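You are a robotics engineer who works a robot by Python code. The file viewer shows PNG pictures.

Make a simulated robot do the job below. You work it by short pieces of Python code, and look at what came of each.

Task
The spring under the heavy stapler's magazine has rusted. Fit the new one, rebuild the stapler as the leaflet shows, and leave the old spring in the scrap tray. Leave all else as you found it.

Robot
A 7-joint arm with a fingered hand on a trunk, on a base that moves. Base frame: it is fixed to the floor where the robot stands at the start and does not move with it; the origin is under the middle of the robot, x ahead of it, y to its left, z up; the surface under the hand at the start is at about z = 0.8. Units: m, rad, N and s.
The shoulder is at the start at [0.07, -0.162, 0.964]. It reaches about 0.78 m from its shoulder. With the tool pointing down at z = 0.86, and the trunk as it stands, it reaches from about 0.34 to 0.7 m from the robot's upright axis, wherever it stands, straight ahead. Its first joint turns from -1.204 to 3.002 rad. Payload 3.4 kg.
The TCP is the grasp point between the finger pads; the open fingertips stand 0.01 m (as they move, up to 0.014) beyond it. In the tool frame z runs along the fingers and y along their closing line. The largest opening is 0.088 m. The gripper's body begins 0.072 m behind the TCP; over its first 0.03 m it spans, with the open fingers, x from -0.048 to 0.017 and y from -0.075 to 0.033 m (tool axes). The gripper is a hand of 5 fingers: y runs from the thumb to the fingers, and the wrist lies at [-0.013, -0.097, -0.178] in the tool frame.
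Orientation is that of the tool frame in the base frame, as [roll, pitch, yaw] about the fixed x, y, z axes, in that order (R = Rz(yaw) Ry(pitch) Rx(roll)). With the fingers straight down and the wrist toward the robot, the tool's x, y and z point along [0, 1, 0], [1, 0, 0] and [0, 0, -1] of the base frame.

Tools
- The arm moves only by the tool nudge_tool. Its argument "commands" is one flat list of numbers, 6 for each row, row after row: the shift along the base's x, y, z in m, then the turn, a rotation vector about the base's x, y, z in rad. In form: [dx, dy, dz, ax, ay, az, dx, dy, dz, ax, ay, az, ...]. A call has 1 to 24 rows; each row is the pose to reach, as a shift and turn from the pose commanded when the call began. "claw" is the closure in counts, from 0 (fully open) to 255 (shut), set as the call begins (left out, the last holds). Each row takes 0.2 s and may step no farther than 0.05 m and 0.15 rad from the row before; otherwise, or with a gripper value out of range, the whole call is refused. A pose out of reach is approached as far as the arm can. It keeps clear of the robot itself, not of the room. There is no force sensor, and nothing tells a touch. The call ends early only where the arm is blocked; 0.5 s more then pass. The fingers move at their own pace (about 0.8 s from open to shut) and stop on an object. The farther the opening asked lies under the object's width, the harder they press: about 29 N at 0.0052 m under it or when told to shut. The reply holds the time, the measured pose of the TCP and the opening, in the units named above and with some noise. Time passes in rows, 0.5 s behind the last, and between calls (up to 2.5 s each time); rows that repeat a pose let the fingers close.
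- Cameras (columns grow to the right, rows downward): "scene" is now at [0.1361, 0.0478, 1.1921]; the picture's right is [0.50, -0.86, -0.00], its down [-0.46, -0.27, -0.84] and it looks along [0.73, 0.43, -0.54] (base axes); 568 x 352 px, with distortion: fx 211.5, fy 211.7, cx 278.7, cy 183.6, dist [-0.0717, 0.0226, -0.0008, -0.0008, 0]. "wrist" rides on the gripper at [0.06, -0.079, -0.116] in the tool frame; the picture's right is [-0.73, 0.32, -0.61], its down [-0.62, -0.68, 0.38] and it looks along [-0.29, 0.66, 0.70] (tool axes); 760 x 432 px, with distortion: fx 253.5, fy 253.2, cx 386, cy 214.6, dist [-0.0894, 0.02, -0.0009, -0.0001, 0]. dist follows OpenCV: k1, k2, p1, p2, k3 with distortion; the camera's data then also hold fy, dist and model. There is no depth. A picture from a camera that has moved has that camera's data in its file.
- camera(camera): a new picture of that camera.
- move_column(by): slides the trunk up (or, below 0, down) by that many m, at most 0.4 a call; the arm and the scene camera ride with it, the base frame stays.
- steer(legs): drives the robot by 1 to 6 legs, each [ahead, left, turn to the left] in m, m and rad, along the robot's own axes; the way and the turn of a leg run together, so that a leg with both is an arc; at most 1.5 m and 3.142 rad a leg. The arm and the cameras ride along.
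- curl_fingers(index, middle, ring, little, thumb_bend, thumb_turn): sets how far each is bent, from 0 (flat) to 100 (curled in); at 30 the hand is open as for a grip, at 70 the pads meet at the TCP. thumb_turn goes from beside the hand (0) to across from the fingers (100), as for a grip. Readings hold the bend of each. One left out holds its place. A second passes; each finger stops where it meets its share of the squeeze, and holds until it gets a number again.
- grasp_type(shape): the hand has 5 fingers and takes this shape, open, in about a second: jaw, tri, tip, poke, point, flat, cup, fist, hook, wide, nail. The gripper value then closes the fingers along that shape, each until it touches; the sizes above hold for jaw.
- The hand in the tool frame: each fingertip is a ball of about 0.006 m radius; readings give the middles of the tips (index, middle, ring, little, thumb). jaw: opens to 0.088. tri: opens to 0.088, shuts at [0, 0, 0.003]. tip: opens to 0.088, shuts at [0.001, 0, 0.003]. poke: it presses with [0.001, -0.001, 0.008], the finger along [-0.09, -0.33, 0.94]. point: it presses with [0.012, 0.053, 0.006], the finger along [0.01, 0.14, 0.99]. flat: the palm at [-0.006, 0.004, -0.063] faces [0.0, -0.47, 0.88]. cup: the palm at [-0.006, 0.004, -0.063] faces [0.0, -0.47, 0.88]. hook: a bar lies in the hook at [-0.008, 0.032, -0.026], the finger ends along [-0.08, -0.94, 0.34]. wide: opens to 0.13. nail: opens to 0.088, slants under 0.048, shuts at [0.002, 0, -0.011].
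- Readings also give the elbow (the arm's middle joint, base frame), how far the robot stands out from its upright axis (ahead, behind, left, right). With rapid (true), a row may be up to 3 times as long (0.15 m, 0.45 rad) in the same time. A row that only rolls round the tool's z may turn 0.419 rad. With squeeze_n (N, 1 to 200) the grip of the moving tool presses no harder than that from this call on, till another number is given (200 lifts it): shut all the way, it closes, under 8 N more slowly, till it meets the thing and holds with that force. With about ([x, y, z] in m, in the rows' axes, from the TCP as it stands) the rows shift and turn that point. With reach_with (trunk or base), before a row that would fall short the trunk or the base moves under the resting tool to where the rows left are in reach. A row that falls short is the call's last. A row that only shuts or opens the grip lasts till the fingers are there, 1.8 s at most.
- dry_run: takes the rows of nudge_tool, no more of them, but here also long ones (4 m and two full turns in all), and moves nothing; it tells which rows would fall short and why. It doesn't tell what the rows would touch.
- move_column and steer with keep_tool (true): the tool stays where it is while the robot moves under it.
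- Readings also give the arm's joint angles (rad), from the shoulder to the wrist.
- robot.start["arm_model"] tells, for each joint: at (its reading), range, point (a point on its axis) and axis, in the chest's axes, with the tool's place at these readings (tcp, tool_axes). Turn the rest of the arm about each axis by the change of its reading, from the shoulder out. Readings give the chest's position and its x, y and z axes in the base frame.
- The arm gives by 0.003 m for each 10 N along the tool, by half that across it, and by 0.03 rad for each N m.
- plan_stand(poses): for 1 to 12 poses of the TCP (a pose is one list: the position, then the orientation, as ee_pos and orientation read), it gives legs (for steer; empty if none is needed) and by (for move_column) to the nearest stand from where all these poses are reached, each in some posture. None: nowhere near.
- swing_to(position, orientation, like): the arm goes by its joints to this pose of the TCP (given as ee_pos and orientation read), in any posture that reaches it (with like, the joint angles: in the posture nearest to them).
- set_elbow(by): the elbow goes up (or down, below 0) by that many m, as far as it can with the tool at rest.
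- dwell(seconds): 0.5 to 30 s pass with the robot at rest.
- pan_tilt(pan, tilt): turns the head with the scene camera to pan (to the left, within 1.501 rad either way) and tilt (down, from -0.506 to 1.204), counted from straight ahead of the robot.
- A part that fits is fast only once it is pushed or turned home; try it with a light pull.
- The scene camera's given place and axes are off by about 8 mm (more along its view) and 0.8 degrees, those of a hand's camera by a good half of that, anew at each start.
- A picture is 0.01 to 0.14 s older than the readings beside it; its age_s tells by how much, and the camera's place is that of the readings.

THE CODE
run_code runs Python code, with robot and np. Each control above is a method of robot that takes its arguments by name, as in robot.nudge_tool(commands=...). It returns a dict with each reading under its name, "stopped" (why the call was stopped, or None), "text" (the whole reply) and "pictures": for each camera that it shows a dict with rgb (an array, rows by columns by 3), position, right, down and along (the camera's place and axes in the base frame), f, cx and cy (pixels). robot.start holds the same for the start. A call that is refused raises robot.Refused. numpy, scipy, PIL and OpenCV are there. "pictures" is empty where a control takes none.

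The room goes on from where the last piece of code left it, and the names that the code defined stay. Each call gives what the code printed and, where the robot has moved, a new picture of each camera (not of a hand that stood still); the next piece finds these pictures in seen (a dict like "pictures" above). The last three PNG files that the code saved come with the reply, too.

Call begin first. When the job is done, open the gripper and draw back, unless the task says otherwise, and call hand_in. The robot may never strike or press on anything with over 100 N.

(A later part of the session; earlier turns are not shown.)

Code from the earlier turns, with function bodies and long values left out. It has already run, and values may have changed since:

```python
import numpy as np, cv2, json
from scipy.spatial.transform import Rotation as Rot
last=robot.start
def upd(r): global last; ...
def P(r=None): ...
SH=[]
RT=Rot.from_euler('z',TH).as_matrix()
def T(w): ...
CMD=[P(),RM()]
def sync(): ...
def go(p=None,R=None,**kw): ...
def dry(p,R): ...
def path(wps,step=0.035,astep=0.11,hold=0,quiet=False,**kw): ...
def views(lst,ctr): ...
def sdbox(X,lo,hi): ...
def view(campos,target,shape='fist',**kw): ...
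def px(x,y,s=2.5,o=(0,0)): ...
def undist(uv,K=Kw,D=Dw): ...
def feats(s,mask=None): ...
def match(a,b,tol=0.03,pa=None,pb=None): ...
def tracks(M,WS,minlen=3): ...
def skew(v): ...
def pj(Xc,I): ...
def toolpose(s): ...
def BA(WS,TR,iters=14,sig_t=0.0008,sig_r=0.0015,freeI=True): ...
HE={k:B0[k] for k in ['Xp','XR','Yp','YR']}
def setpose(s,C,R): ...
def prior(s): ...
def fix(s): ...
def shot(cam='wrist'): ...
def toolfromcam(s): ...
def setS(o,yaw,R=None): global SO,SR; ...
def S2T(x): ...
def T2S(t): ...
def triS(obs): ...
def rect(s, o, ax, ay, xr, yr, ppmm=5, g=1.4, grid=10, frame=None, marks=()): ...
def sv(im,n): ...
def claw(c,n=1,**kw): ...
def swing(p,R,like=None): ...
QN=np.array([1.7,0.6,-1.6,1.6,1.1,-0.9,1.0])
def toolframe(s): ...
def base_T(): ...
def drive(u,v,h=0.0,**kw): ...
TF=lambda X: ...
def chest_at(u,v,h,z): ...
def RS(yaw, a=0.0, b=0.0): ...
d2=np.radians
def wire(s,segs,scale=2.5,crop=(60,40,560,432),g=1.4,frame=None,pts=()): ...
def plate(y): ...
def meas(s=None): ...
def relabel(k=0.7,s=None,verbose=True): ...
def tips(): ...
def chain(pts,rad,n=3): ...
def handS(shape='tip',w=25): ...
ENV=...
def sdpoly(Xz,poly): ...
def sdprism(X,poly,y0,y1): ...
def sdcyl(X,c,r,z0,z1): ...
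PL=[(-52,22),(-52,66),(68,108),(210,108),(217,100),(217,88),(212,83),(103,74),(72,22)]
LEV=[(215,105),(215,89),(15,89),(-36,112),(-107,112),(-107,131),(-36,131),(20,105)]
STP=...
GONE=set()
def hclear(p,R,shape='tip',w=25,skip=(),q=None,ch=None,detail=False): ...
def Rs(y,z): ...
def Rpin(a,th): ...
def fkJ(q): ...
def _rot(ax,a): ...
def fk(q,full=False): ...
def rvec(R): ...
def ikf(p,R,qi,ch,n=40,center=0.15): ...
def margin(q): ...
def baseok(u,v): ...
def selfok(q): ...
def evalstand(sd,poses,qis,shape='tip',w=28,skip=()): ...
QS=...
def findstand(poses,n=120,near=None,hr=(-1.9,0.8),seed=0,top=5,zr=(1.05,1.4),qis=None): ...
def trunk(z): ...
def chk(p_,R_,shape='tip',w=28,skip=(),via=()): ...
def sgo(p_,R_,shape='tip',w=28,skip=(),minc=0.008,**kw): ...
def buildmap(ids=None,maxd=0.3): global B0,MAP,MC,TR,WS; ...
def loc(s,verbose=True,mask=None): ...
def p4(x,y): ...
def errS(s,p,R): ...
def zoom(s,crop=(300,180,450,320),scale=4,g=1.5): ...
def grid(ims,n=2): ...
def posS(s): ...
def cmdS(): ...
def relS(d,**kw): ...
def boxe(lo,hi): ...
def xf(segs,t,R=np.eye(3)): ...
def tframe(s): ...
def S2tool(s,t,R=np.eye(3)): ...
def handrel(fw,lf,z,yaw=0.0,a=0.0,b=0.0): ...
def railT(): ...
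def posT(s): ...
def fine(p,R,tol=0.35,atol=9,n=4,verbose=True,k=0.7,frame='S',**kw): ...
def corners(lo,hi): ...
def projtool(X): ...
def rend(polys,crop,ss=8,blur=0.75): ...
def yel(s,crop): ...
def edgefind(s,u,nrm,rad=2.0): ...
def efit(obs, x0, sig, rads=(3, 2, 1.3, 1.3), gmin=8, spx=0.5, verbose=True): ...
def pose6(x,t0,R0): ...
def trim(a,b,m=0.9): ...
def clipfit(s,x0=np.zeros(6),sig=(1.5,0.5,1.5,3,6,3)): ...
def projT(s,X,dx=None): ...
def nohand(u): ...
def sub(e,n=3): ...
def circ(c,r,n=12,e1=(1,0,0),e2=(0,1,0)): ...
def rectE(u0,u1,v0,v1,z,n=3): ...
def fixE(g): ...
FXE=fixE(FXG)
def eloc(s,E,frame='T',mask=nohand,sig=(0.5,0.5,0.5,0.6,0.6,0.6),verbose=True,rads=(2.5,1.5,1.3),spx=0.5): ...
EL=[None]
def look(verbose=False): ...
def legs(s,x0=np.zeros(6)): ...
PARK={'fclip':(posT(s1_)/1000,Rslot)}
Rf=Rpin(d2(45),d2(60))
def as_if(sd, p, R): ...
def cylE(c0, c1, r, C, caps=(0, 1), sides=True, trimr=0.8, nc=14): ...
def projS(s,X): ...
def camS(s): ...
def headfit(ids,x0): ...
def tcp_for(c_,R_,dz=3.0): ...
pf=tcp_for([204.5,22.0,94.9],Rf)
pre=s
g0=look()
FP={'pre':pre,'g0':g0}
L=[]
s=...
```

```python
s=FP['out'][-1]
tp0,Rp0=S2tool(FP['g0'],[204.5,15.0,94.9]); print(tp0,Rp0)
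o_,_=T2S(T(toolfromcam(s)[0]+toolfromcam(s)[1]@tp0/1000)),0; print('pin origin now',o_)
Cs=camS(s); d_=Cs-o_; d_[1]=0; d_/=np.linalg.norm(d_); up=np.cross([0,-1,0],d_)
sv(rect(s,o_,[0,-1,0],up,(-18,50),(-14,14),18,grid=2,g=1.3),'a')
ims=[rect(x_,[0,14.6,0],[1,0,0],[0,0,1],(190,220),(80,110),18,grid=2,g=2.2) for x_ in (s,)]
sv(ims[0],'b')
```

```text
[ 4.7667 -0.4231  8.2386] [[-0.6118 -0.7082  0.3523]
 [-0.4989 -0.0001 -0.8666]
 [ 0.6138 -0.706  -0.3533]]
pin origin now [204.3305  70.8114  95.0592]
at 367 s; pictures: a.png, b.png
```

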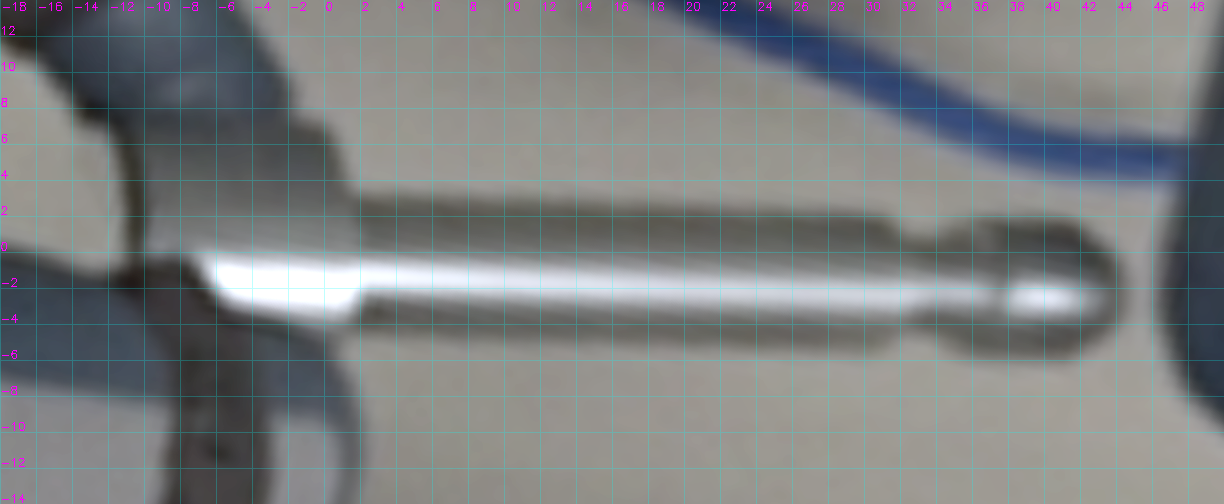

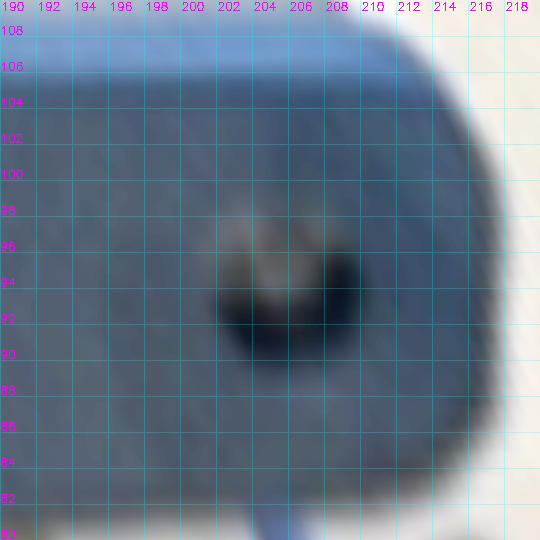

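```python
PIN0=(tp0.copy(),Rp0@[0,-1,0])
def pinE(o,ax,C):
    E=list(cylE(o+ax*2.5,o+ax*31,3.9,C,caps=()))+list(cylE(o+ax*36,o+ax*41.5,3.9,C,caps=()))
    d=C-o; d-=ax*(d@ax); d/=np.linalg.norm(d); e=np.cross(ax,d)
    E.append([o+ax*44.3-e*1.2,o+ax*44.3+e*1.2]); return np.array(E)
def pinfit(s,ref=None,verbose=True):
    o0,a0=ref or PIN0; C=HE['Xp']*1000; d=C-o0; d-=a0*(d@a0); d/=np.linalg.norm(d); e=np.cross(a0,d)
    def pose(x):
        ax=a0+e*np.radians(x[1]); return o0+e*x[0]+a0*x[2],ax/np.linalg.norm(ax)
    x=efit([(s,lambda x:projtool(pinE(*pose(x),C).reshape(-1,3)).reshape(-1,2,2),None)],np.zeros(3),(1.5,4,1.5),rads=(4,3,2,1.3),verbose=verbose)
    return pose(x)
po,pa=pinfit(s); print(po,pa,po+pa*44.3)
sv(wire(s,list(pinE(po,pa,HE['Xp']*1000)),8,(290,215,410,285),1.6,tframe(s)),'a')
def Rvert(yaw,pa):
    R=RS(yaw,-d2(45)); d=R@pa; ax=np.cross(d,[0,0,-1.]); return Rot.from_rotvec(ax/max(np.linalg.norm(ax),1e-9)*np.arcsin(np.linalg.norm(ax))).as_matrix()@R
H1=np.array([710.5,-402.3,835.5]);H2=np.array([710.3,-447.3,835.5])
for yaw in (20,45,70,90):
    R_=Rvert(d2(yaw),pa); p_=(H1+[0,0,17])/1000-R_@po/1000
    print(yaw,hclear(p_,R_,detail=True)); o=findstand([(p_,R_),(p_+[0,0,0.06],R_)],n=50,hr=(-0.3,0.6),qis=[QN,QS[3]],zr=(1.15,1.35),top=2)
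```

```text
fit [-1.14  3.16 -1.  ] sd [0.19 0.53 0.9 ] n 34 med 0.52
[ 3.6119 -1.3744  7.9847] [0.7287 0.0459 0.6833] [35.8931  0.6579 38.2549]
20 {'block': np.float64(16.4), 'slot': np.float64(38.3), 'rail': np.float64(38.9), 'board': np.float64(44.6)}
[ 0.07 -0.18 -0.22  1.15] 0.4 [ 1.53  0.19 -2.12  1.19  0.6  -0.98  0.76]
[ 0.12 -0.1   0.1   1.3 ] 0.39 [ 1.16  0.75 -2.06  1.32  0.1  -0.94  1.1 ]
45 {'block': np.float64(15.6), 'rail': np.float64(41.1), 'slot': np.float64(42.0), 'board': np.float64(44.6)}
[ 0.12 -0.22  0.11  1.16] 0.42 [ 1.46  0.89 -2.02  1.84  0.2  -0.95  0.69]
[ 0.1  -0.13 -0.12  1.17] 0.45 [ 1.4   0.72 -1.94  1.53  0.27 -0.65  0.5 ]
70 {'block': np.float64(15.6), 'board': np.float64(44.6), 'rail': np.float64(45.4), 'slot': np.float64(47.9)}
[ 0.09 -0.33 -0.29  1.27] 0.45 [ 0.93  0.07 -1.45  0.93  0.5  -0.35 -0.5 ]
[ 0.12 -0.41  0.29  1.18] 0.45 [ 1.4   0.77 -2.01  1.85  0.12 -0.88  0.64]
90 {'block': np.float64(15.6), 'board': np.float64(44.6), 'rail': np.float64(45.8), 'table': np.float64(49.6)}
[ 0.09 -0.33 -0.29  1.27] 0.45 [ 0.97  0.06 -1.42  0.74  1.88 -0.39 -2.06]
[ 0.12 -0.41  0.29  1.18] 0.45 [ 1.34  0.9  -1.92  1.8   0.17 -0.45  0.29]
at 367 s; pictures: a.png
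```

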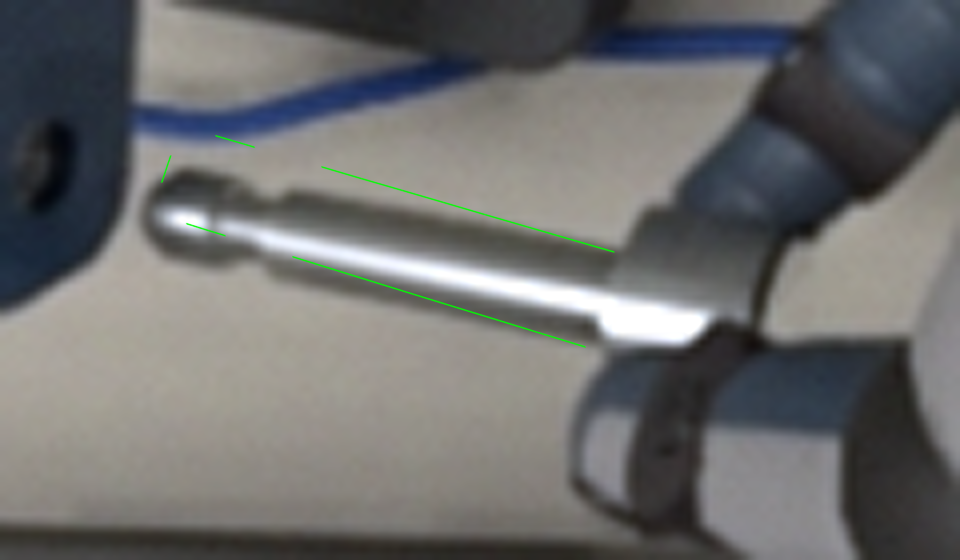

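```python
def pinbasis(ref):
    o0,a0=ref; C=HE['Xp']*1000; d=C-o0; d-=a0*(d@a0); d/=np.linalg.norm(d); return o0,a0,np.cross(a0,d),d
def pinfit(s,ref,x0=(0,0,0),verbose=True):
    o0,a0,e,d=pinbasis(ref); C=HE['Xp']*1000
    def pose(x):
        ax=a0+e*np.radians(x[1]); return o0+e*x[0]+a0*x[2],ax/np.linalg.norm(ax)
    x=efit([(s,lambda x:projtool(pinE(*pose(x),C).reshape(-1,3)).reshape(-1,2,2),None)],x0,(1.0,2,1.0),rads=(1.2,1.0,1.0),verbose=verbose)
    return pose(x)
def pinview(s,ref,g=1.3):
    o0,a0,e,d=pinbasis(ref); return rect(s,o0,a0,e,(-16,52),(-12,12),16,grid=2,g=g,frame=tframe(s))
po,pa=pinfit(s,PIN0,(-0.4,-2.5,0)); print(po,pa,po+pa*44.3)
im1=pinview(s,(po,pa))
GONE.add('fpin')
sgo(S2T([170,110,200]),Rf); sgo(S2T([170,110,290]),Rf); s=shot()
sv(np.vstack([im1,pinview(s,(po,pa))]),'a')
def drive_legs(legs):
    r=upd(robot.steer(legs=[[float(x) for x in l] for l in legs])); sync(); print('base',np.round(base_T(),3),r['stopped'],T(P())); return r
drive(0.08,0.85,base_T()[2]); drive_legs([[0,0,-base_T()[2]]])
```

```text
fit [-0.6  -2.16  0.15] sd [0.13 0.35 0.37] n 58 med 0.05
[ 4.637  -0.9249  8.5827] [ 0.6929 -0.0312  0.7203] [35.334  -2.305  40.4932]
at T [0.7451 0.302  1.0015] err mm(T) [-2.1 -1.4  1.5] ang [-0.    -0.001  0.002] w 0.006 q [1.541, 0.445, -2.147, 1.878, 0.721, -1.318, -1.618]
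at T [0.7461 0.3051 1.0916] err mm(T) [-1.2  1.8  1.6] ang [ 0.    -0.001  0.001] w 0.0061 q [1.874, 0.422, -2.239, 2.018, 0.976, -1.267, -1.6]
base [ 0.08   0.863 -1.114] stopped None tcp [0.2197 0.3302 1.0909]
base [0.078 0.861 0.008] None [0.616  0.7566 1.0909]
at 376 s; pictures: scene, wrist, a.png
```

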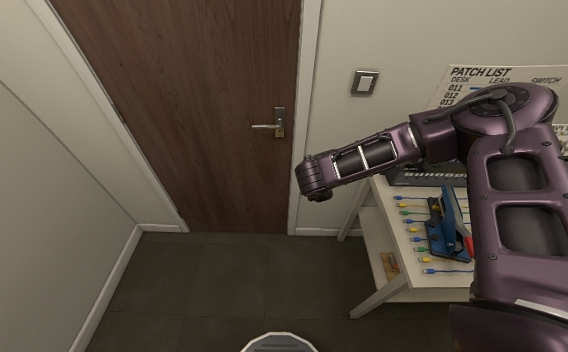

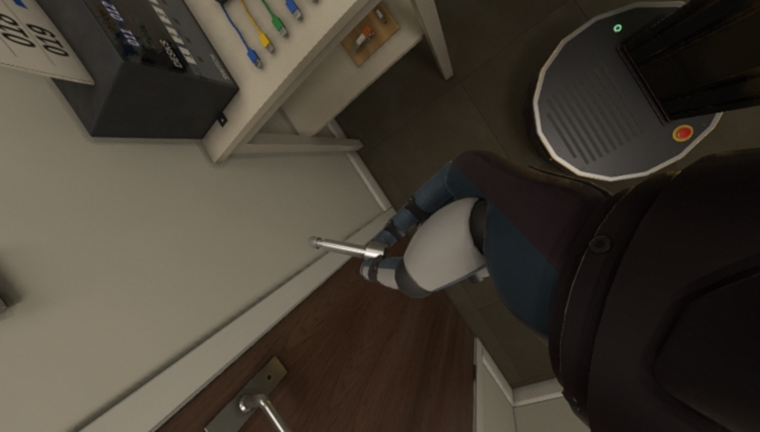

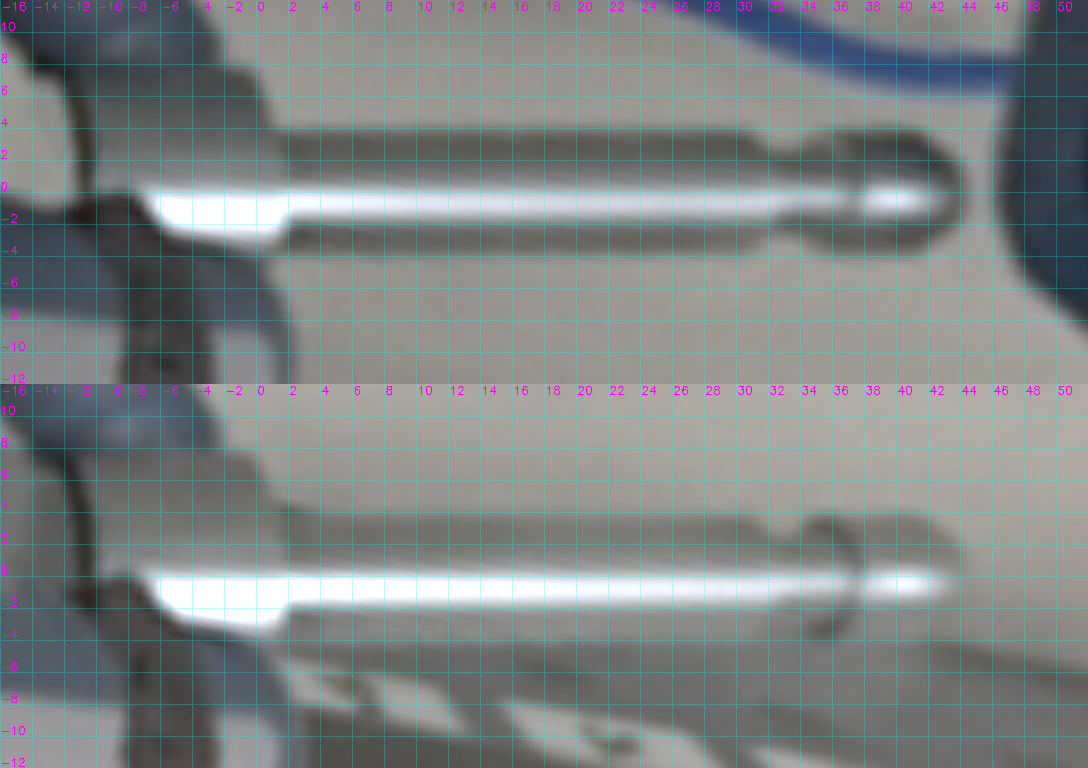

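```python
drive(0.11,-0.20,0.0)
Rh=Rvert(d2(50),pa)
p1=np.array([0.60,-0.36,1.02])
print(chk(p1,Rh), np.linalg.norm(rvec(RT@Rh@CMD[1].T)))
dry(p1,Rh)
```

```text
base [ 0.104 -0.206 -0.008] stopped None tcp [ 0.641  -0.3114  1.0895]
((np.float64(0.19281697067322914), 'rail'), np.float64(0.21267724696261414), array([ 1.4055,  0.9011, -2.0002,  2.1885,  0.0559, -1.1003,  0.7467])) 2.425634762329202
every row is in reach
fingertips at the last pose, as now bent (base frame): [[0.688, -0.145, 1.018], [0.655, -0.145, 1.061], [0.659, -0.15, 1.075], [0.663, -0.153, 1.085], [0.679, -0.164, 1.018]]
at 382 s; pictures: scene, wrist
```

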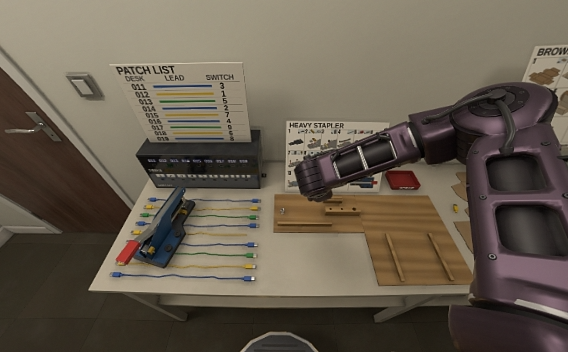

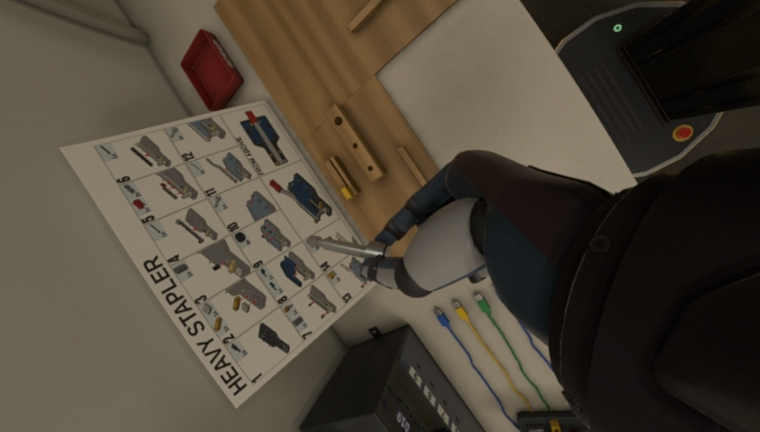

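```python
sgo(p1+[0,0,0.04],Rh,astep=0.09)
trunk(1.22)
upd(robot.pan_tilt(pan=-0.35,tilt=0.7))
EL[0]=lambda s: eloc(s,FXE,verbose=False)
def pin_tcp(tipT,R_): return np.array(tipT)/1000-R_@(po+pa*44.3)/1000
sgo(pin_tcp(H1+[0,0,50],Rh),Rh)
s=fine(pin_tcp(H1+[0,0,5],Rh),Rh,n=3,step=0.015,frame='T',tol=0.5)
sv(pinview(s,(po,pa)),'a'); sv(wire(s,list(FXE),5,(200,150,440,340),1.4,TF,pts=[H1,H1+[0,0,5]]),'b')
```

```text
at T [ 0.5982 -0.3615  1.0615] err mm(T) [-1.8 -1.5  1.5] ang [ 0.006  0.001 -0.003] w 0.0063 q [1.225, 0.972, -1.63, 2.272, 0.209, -1.175, 0.482]
chest 1.2178 tcp [ 0.5992 -0.3624  0.9731] None
at T [ 0.7089 -0.3987  0.9372] err mm(T) [ 0.   1.4 -2. ] ang [ 0.002  0.    -0.002] w 0.0063 q [1.257, 0.864, -1.651, 1.752, 0.305, -0.773, 0.361]
 fine 144 n 110 errT [-0.01  0.88 -2.12] [ 2.4  0.1 -1.3]
 fine 145 n 116 errT [-0.23  0.56 -0.92] [ 2.4  0.1 -1.1]
 fine 146 n 102 errT [-0.41 -0.09  0.25] [ 2.  -0.1 -1.3]
at 395 s; pictures: scene, wrist, a.png, b.png
```

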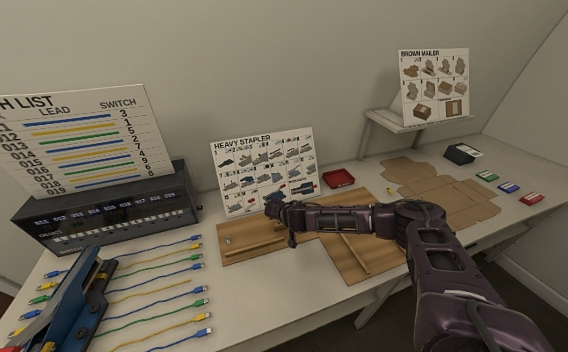

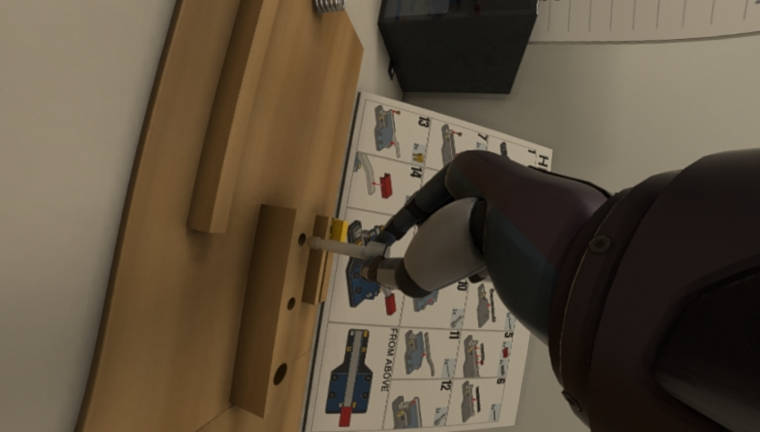

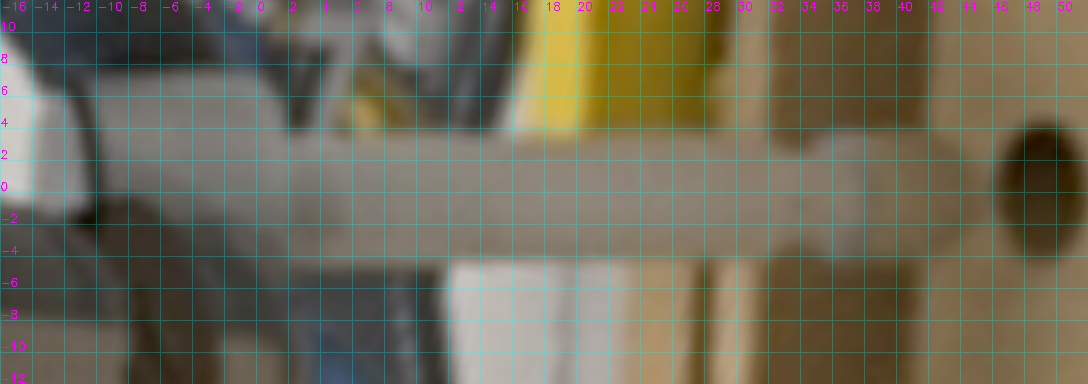

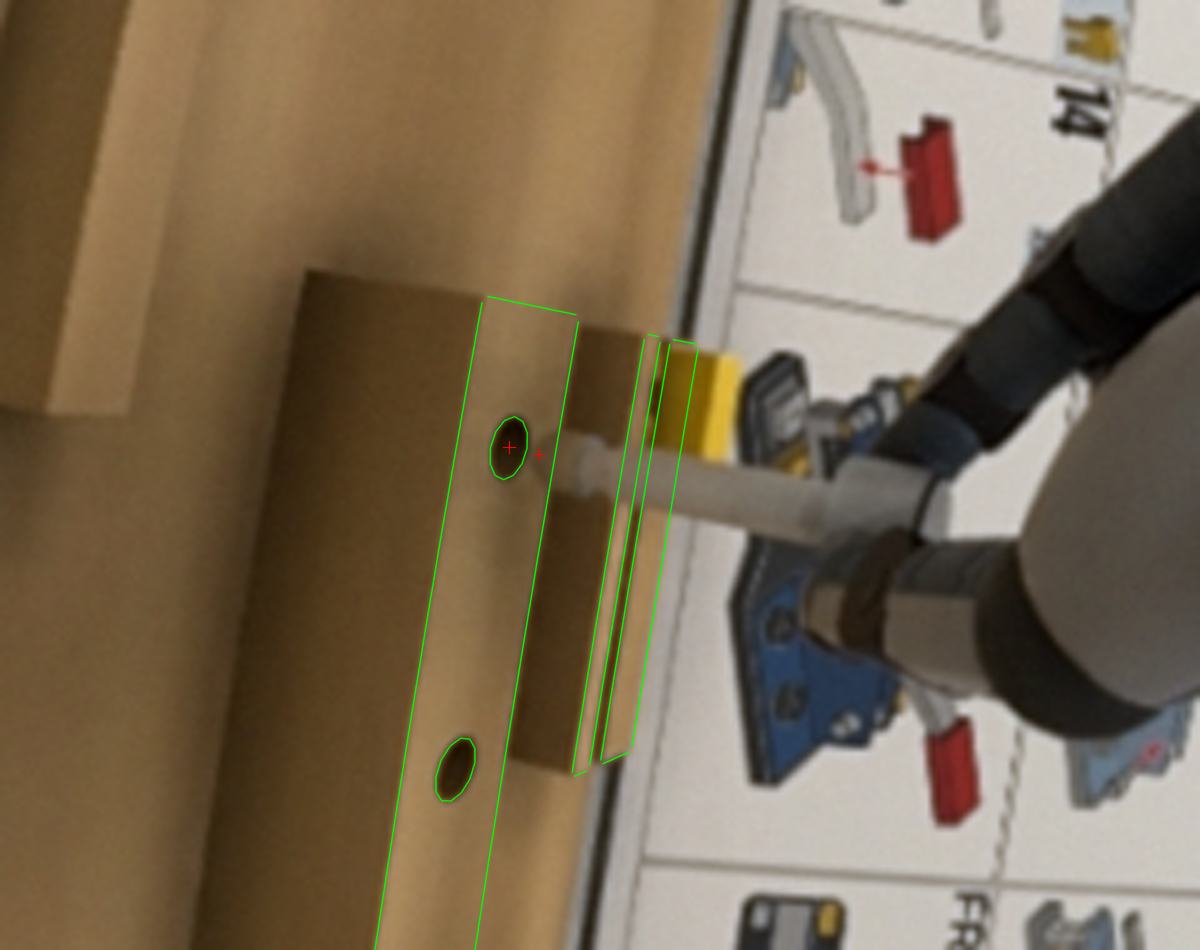

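```python
def tipT(s): return tframe(s)(po+pa*44.3)*1000
L=[]
for dz in (0,-3,-6):
    go(pin_tcp(H1+[0,0,dz],Rh),Rh,step=0.002,hold=1,quiet=True); s=look(); L.append(s); print(dz,(tipT(s)-H1).round(1))
sv(np.vstack([pinview(s,(po,pa),1.7) for s in L]),'a')
```

```text
0 [ 1.1 -0.3  0.3]
-3 [ 0.1 -0.4 -2.4]
-6 [ 0.3 -0.9 -6. ]
at 397 s; pictures: scene, wrist, a.png
```

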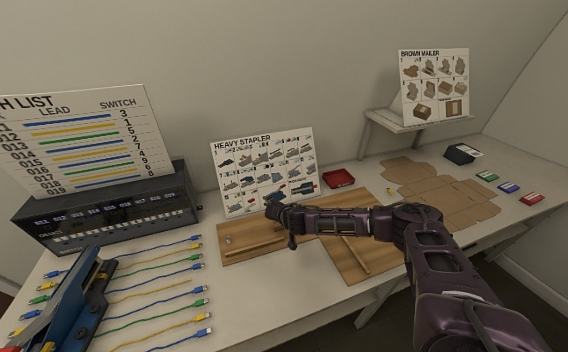

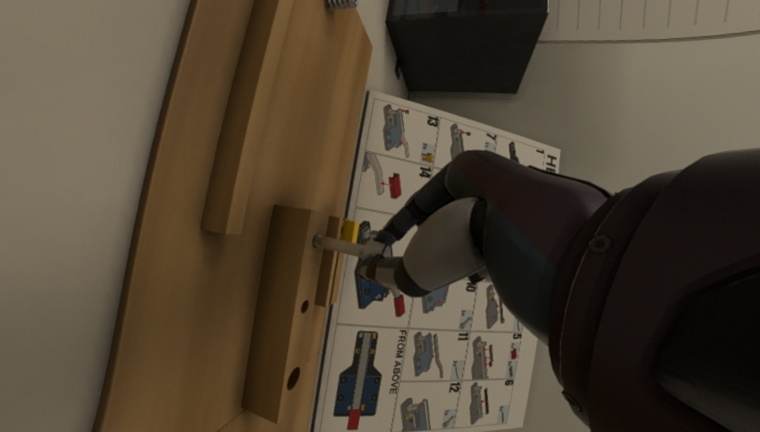

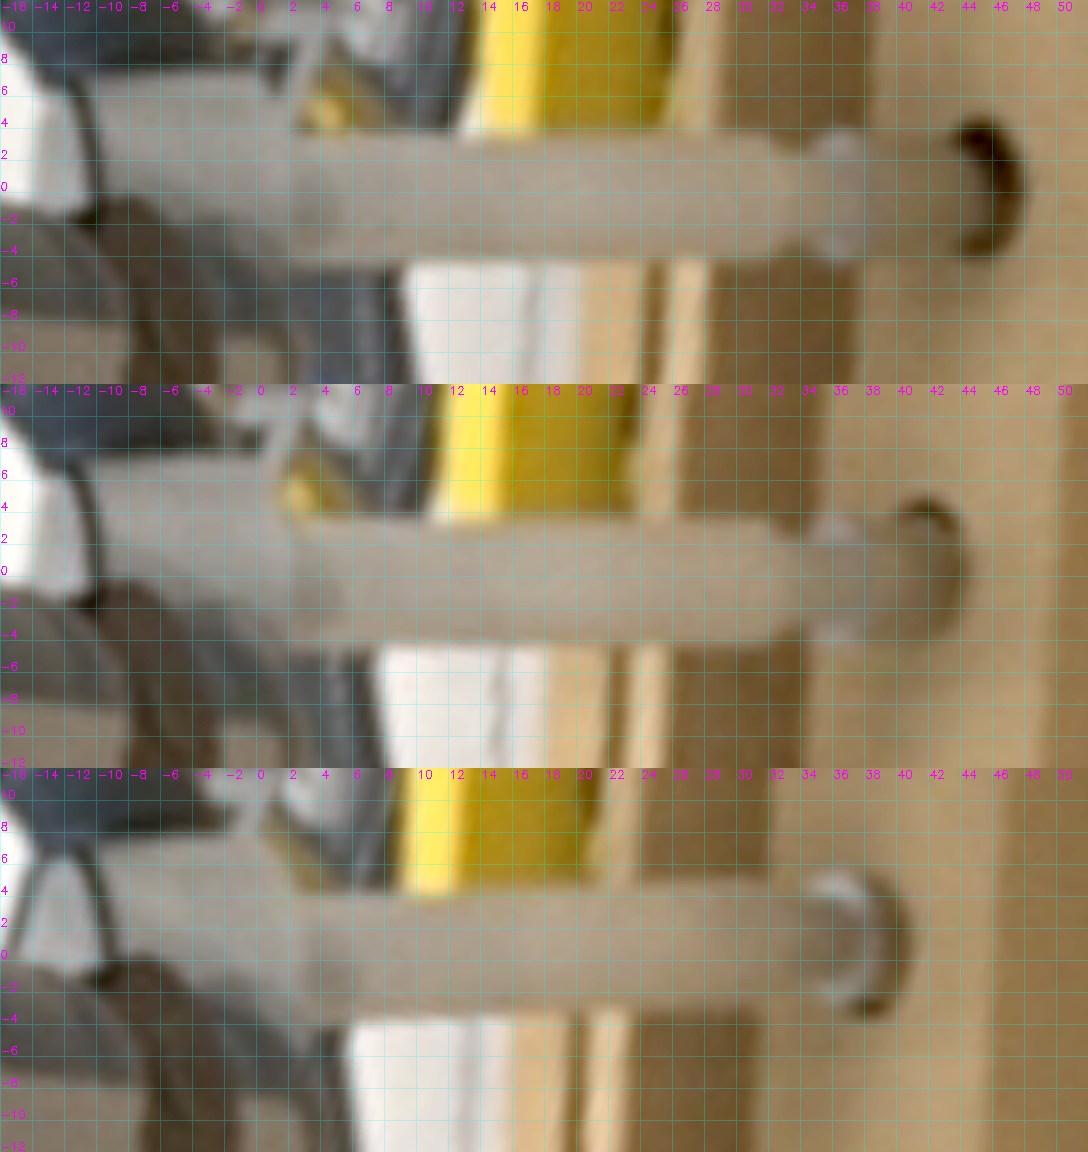

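```python
L=[]
for dz in (-12,-19,-25):
    go(pin_tcp(H1+[0,0,dz],Rh),Rh,step=0.002,hold=1,quiet=True); s=look(); L.append(s); e=tipT(s)-H1; print(dz,e.round(1))
    if e[2]>dz+1.8: break
sv(np.vstack([pinview(s,(po,pa),1.7) for s in L]),'a')
```

```text
-12 [  0.8  -0.4 -12. ]
-19 [  0.7   0.1 -18.4]
-25 [  0.9  -0.5 -23.9]
at 400 s; pictures: scene, wrist, a.png
```

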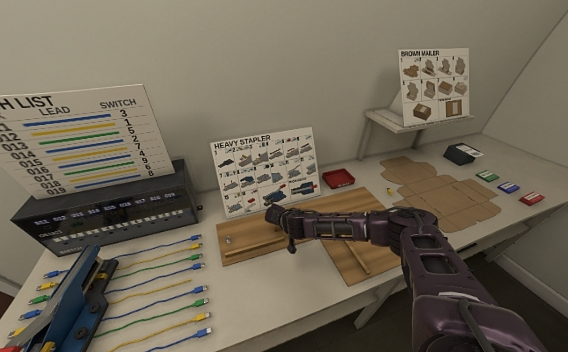

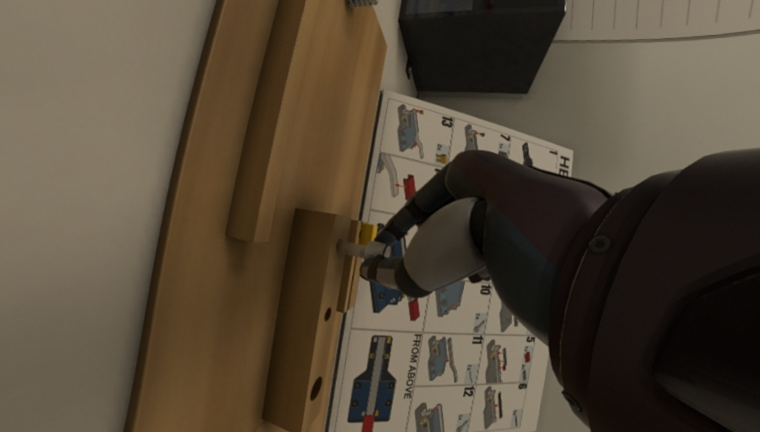

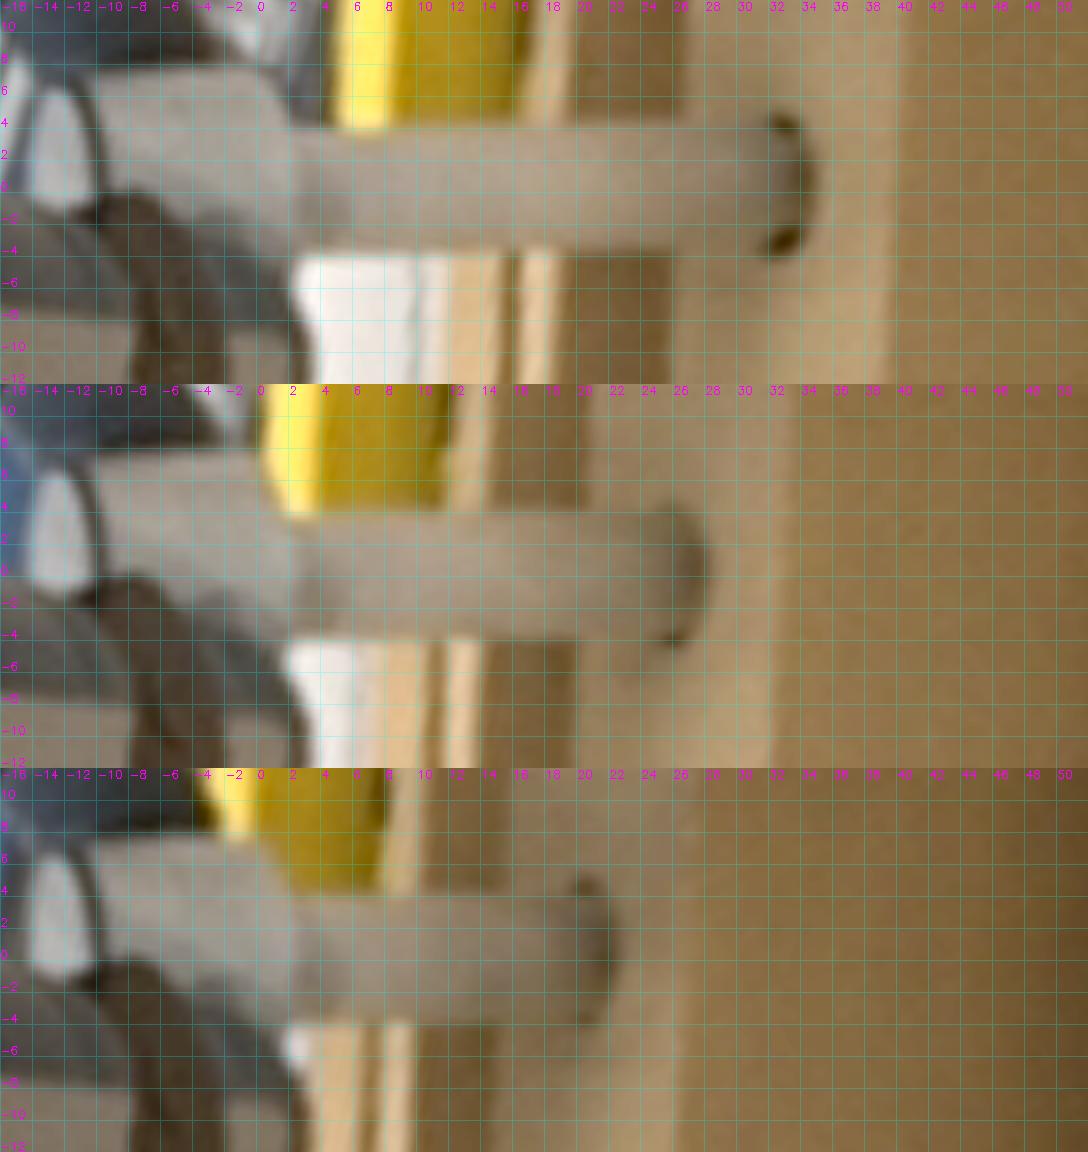

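```python
go(pin_tcp(H1+[0,0,-27],Rh),Rh,step=0.002,hold=1,quiet=True); s1_=look(); print((tipT(s1_)-H1).round(1))
claw(170,5); tips(); s2_=look()
PARK['fpin']=(posT(s1_)/1000,Rh)
path([(CMD[0]-CMD[1][:,2]*0.03,CMD[1]),(CMD[0]-CMD[1][:,2]*0.04+[0,0,0.04],CMD[1])],step=0.01,hold=1); s3_=look()
sv(np.vstack([pinview(s,(po,pa),1.7) for s in (s1_,s2_)]),'a'); sv(zoom(s3_,(200,150,440,340),4),'b')
FP['parked']=[s2_,s3_]
```

```text
[  1.   -0.3 -25.8]
w 0.0292 tips [[0.1, 21.2, 3.9], [-7.1, -3.0, -40.0], [-20.2, -5.6, -46.3], [-30.0, -6.8, -51.5], [0.8, -21.2, 2.3]]
at T [ 0.6879 -0.3839  0.934 ] err mm(T) [ 0.8 -0.9  3. ] ang [ 0.001 -0.003 -0.002] w 0.0292 q [1.208, 0.864, -1.621, 1.838, 0.246, -0.857, 0.396]
at 405 s; pictures: scene, wrist, a.png, b.png
```

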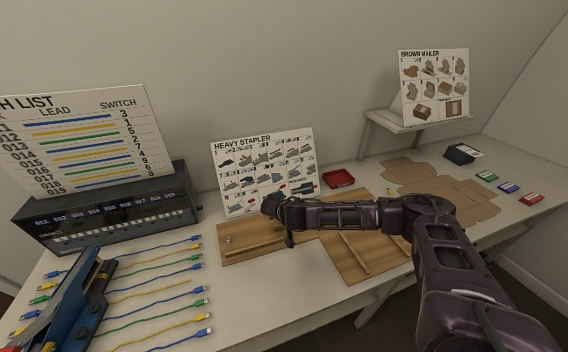

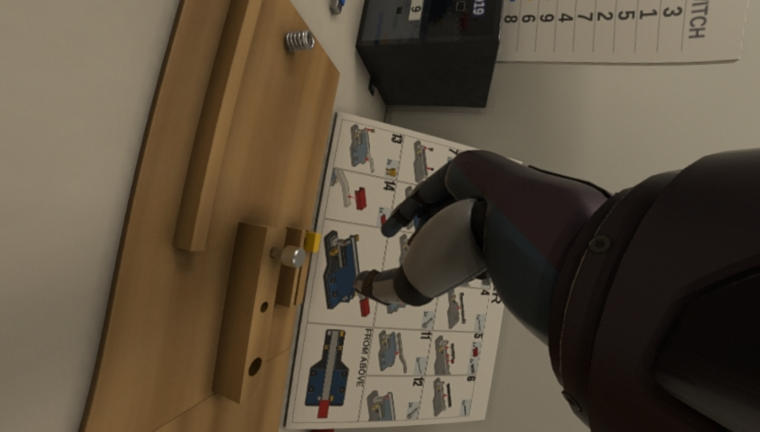

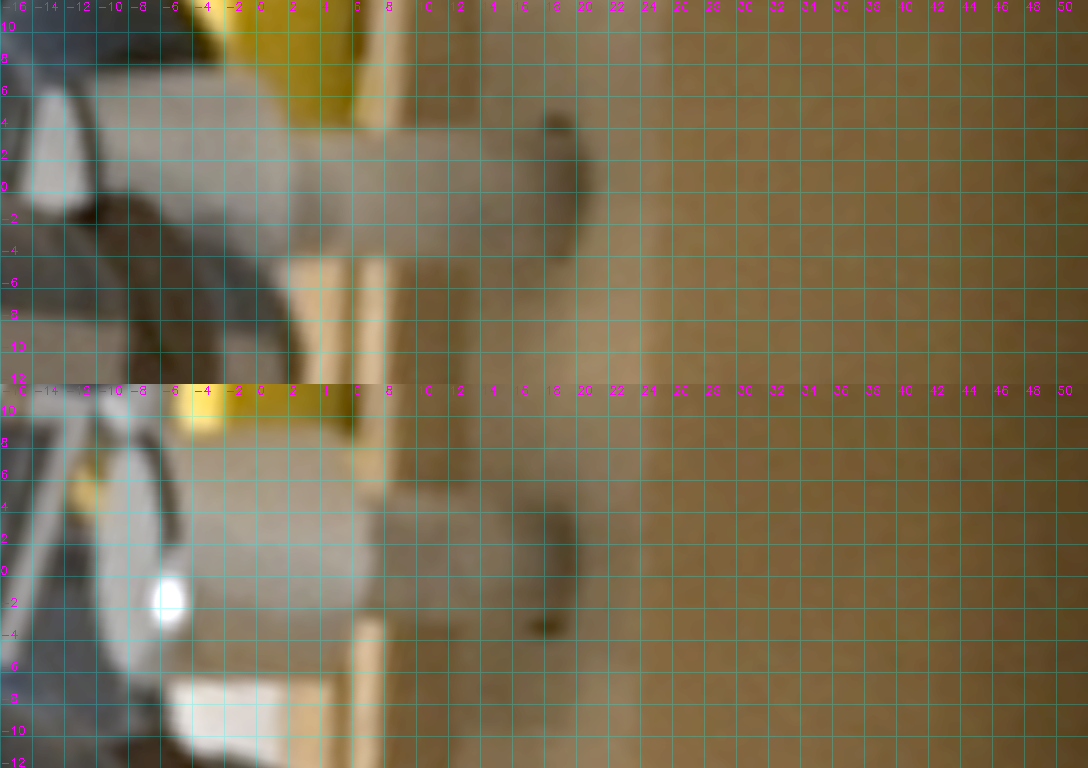

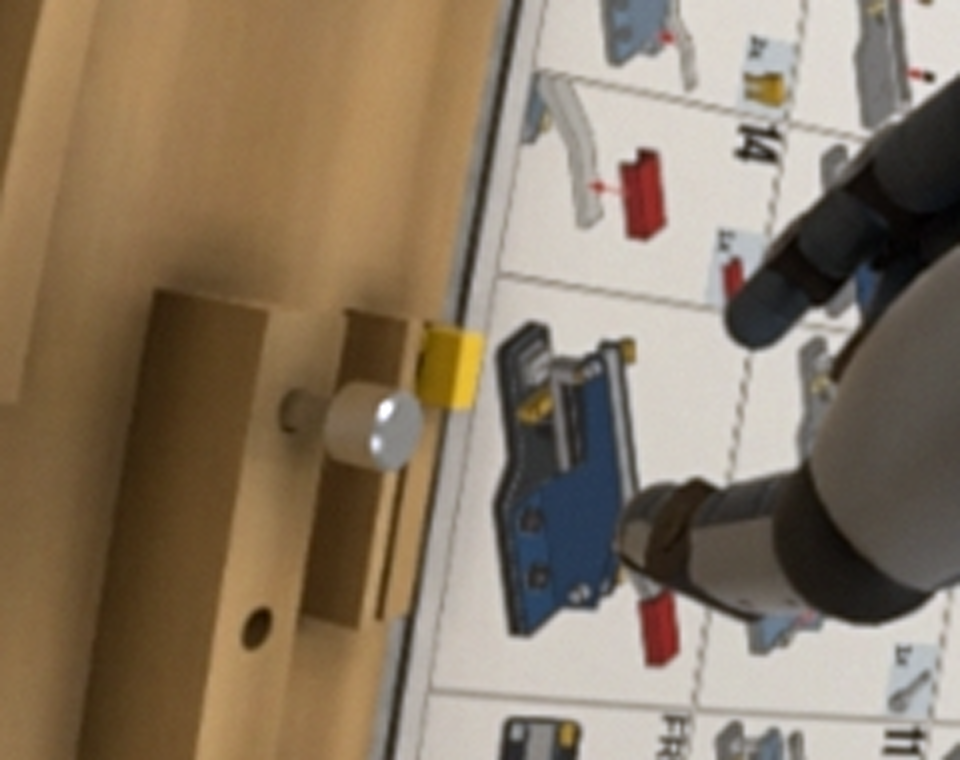

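```python
ENV['pin1']=([0.702,-0.411,0.83],[0.719,-0.394,0.862]); ENV['clip1']=([0.766,-0.408,0.82],[0.78,-0.386,0.839])
EL[0]=None
sv(np.vstack([rect(SH[i],[0,yy,0],[1,0,0],[0,0,1],(-115,100),(60,145),6.5,grid=5,g=1.5) for i,yy in[(124,11),(123,11)]]),'a')
sv(np.vstack([rect(SH[i],[0,yy,0],[1,0,0],[0,0,1],(-115,100),(60,145),6.5,grid=5,g=1.5) for i,yy in[(65,-11),(125,11)]]),'b')
print([(s['id'],camS(s).round()) for s in SH[64:72] if s['cam']=='wrist'])
```

```text
[(64, array([  1., -86., 308.])), (65, array([ -3., -86., 194.])), (66, array([ -3., -87., 195.])), (67, array([ -1., -86., 200.])), (68, array([ -2., -87., 309.])), (69, array([122.,  38., 309.])), (70, array([120.,   0., 267.])), (71, array([122., -94., 269.]))]
at 405 s; pictures: a.png, b.png
```

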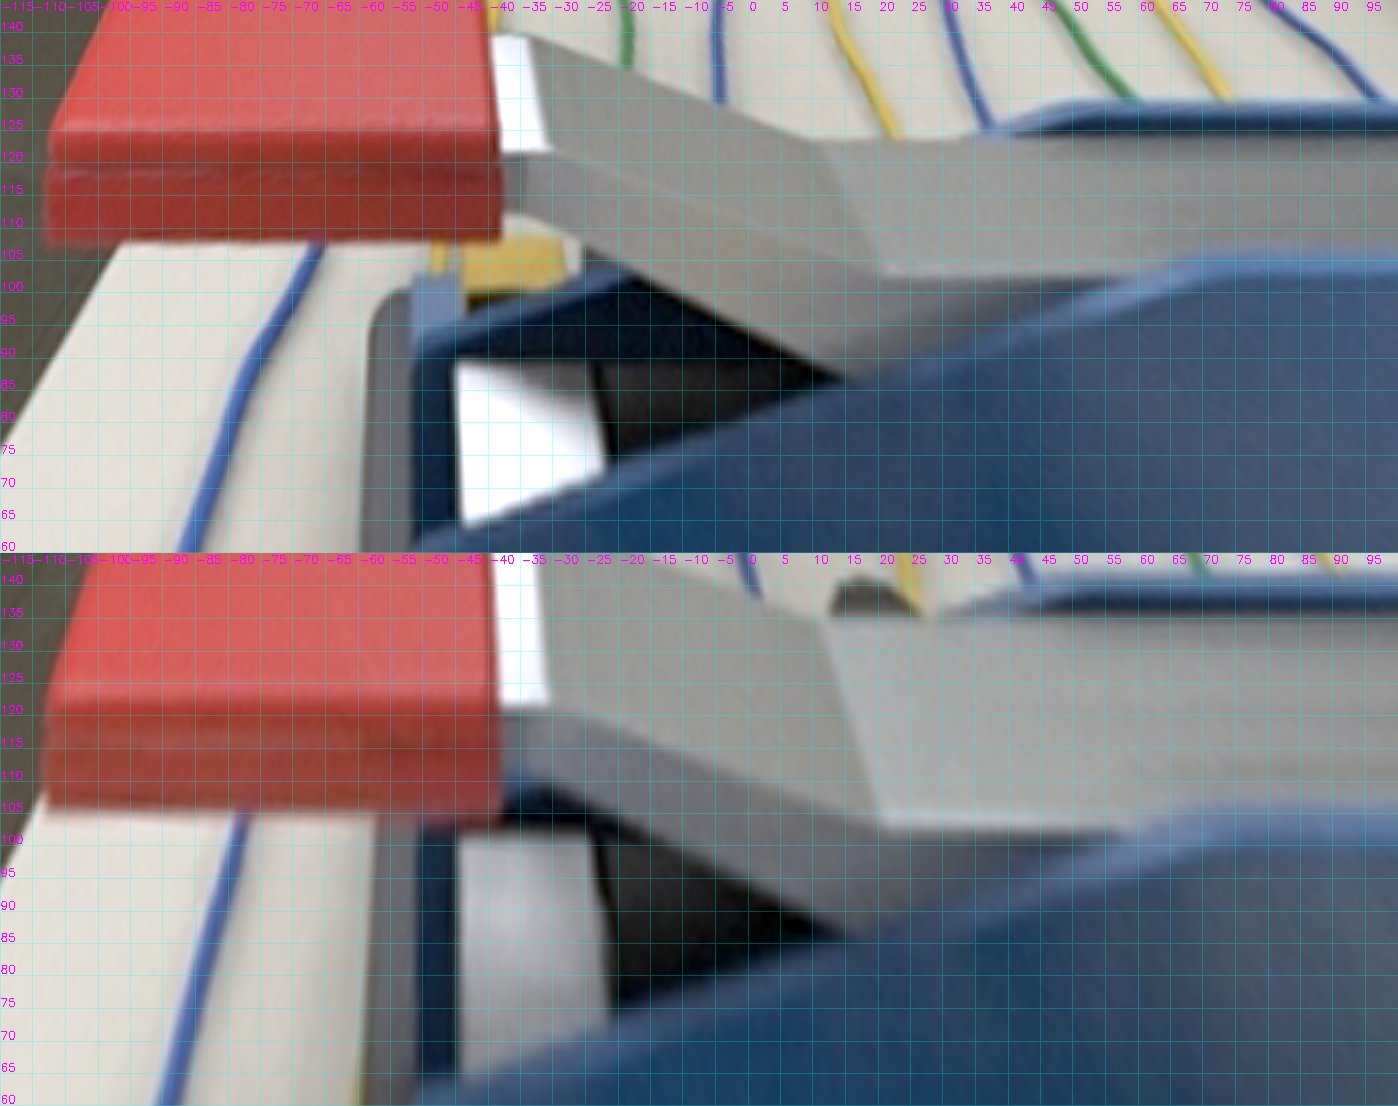

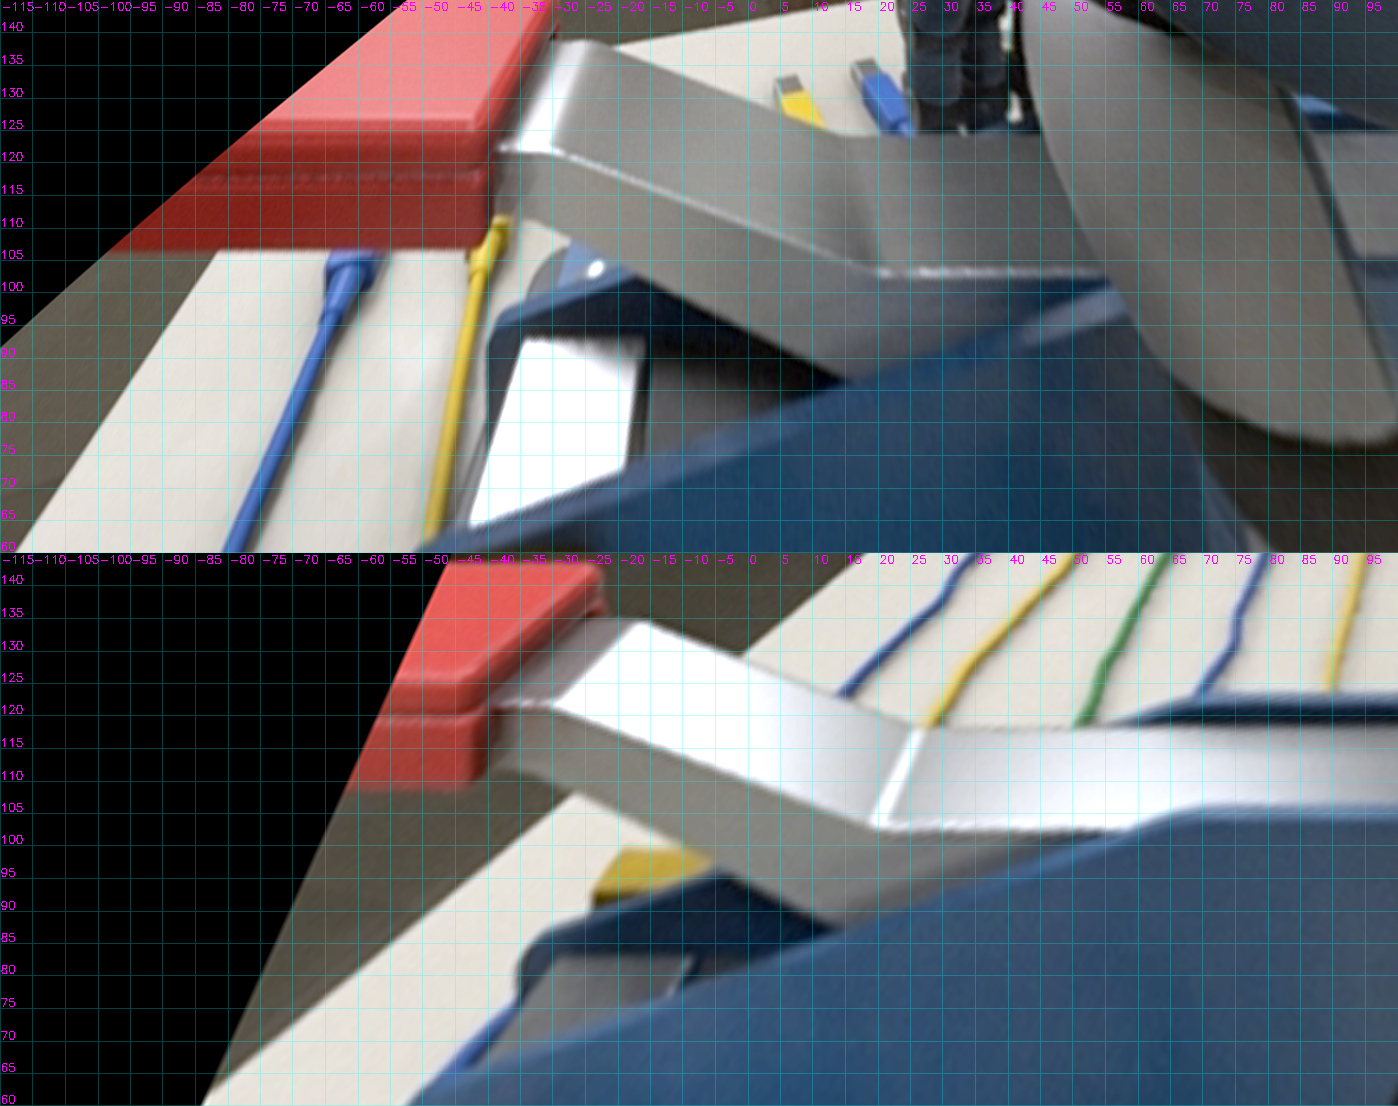

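```python
PL[:]=[(-52,22),(-52,62),(68,106.5),(210,106.5),(217,100),(217,88),(212,82),(103,74),(73,22)]
LEV[:]=[(214,102.5),(214,86.5),(15,86.5),(-35,111.5),(-107,111.5),(-107,122),(-31,121.5),(20,102.5)]
STP['plL']=lambda X:sdprism(X,PL,11.6,14.6); STP['plR']=lambda X:sdprism(X,PL,-14.6,-11.6)
STP['lever']=lambda X:np.minimum(sdprism(X,LEV,-11,11),sdbox(X,[-108,-16,111],[-38,16,128]))
Rl=Rs([0,1,0],[0,0,-1]); pl=S2T([18,0,101.3])
print(hclear(pl,Rl,'tri',36,detail=True),hclear(pl,Rl,'tri',18,skip=('lever',),detail=True))
sgo([0.58,-0.33,1.04],RS(d2(50)))
upd(robot.grasp_type(shape='tri')); claw(145,3); tips()
drive(0.10,0.10,0.0)
upd(robot.pan_tilt(pan=0.15,tilt=0.85))
sgo(S2T([18,0,190]),Rl,'tri',36)
s=fine(S2T([18,0,125]),Rl,n=2,step=0.02); LVR={'above':s}
s=fine(pl,Rl,n=3,step=0.008,tol=0.5); LVR['pre']=s
sv(zoom(s,(180,80,520,400),3.5),'a')
```

```text
{'plL': np.float64(5.7), 'lever': np.float64(7.0), 'plR': np.float64(7.4), 'mag': np.float64(30.0)} {'plL': np.float64(0.9), 'plR': np.float64(3.2), 'mag': np.float64(28.0), 'rclip': np.float64(40.8)}
at T [ 0.5805 -0.3299  1.0437] err mm(T) [0.5 0.1 3.7] ang [ 0.001 -0.001 -0.001] w 0.0292 q [1.541, 1.011, -1.534, 2.011, 1.47, -0.948, 0.148]
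w 0.0385 tips [[7.0, 25.1, 3.1], [-8.2, 25.0, 3.3], [-20.2, -5.6, -46.3], [-30.0, -6.8, -51.5], [-0.1, -25.0, 1.9]]
base [ 0.097  0.106 -0.001] stopped None tcp [ 0.576  -0.0194  1.0425]
at T [0.5713 0.2369 0.9927] err mm(T) [-0.9  1.   2.7] ang [-0.006  0.002 -0.002] w 0.0385 q [1.456, 0.253, -1.585, 1.602, 1.428, -0.892, 0.051]
 fine 156 n 25 errS [0.04 1.7  0.43] [-4.1 -0.5 -2.1]
 fine 157 n 33 errS [0.57 0.36 0.67] [-4.5  0.2 -2.1]
 fine 158 n 19 errS [0.14 0.4  0.21] [-4.5  0.5 -1.5]
at 418 s; pictures: scene, wrist, a.png
```

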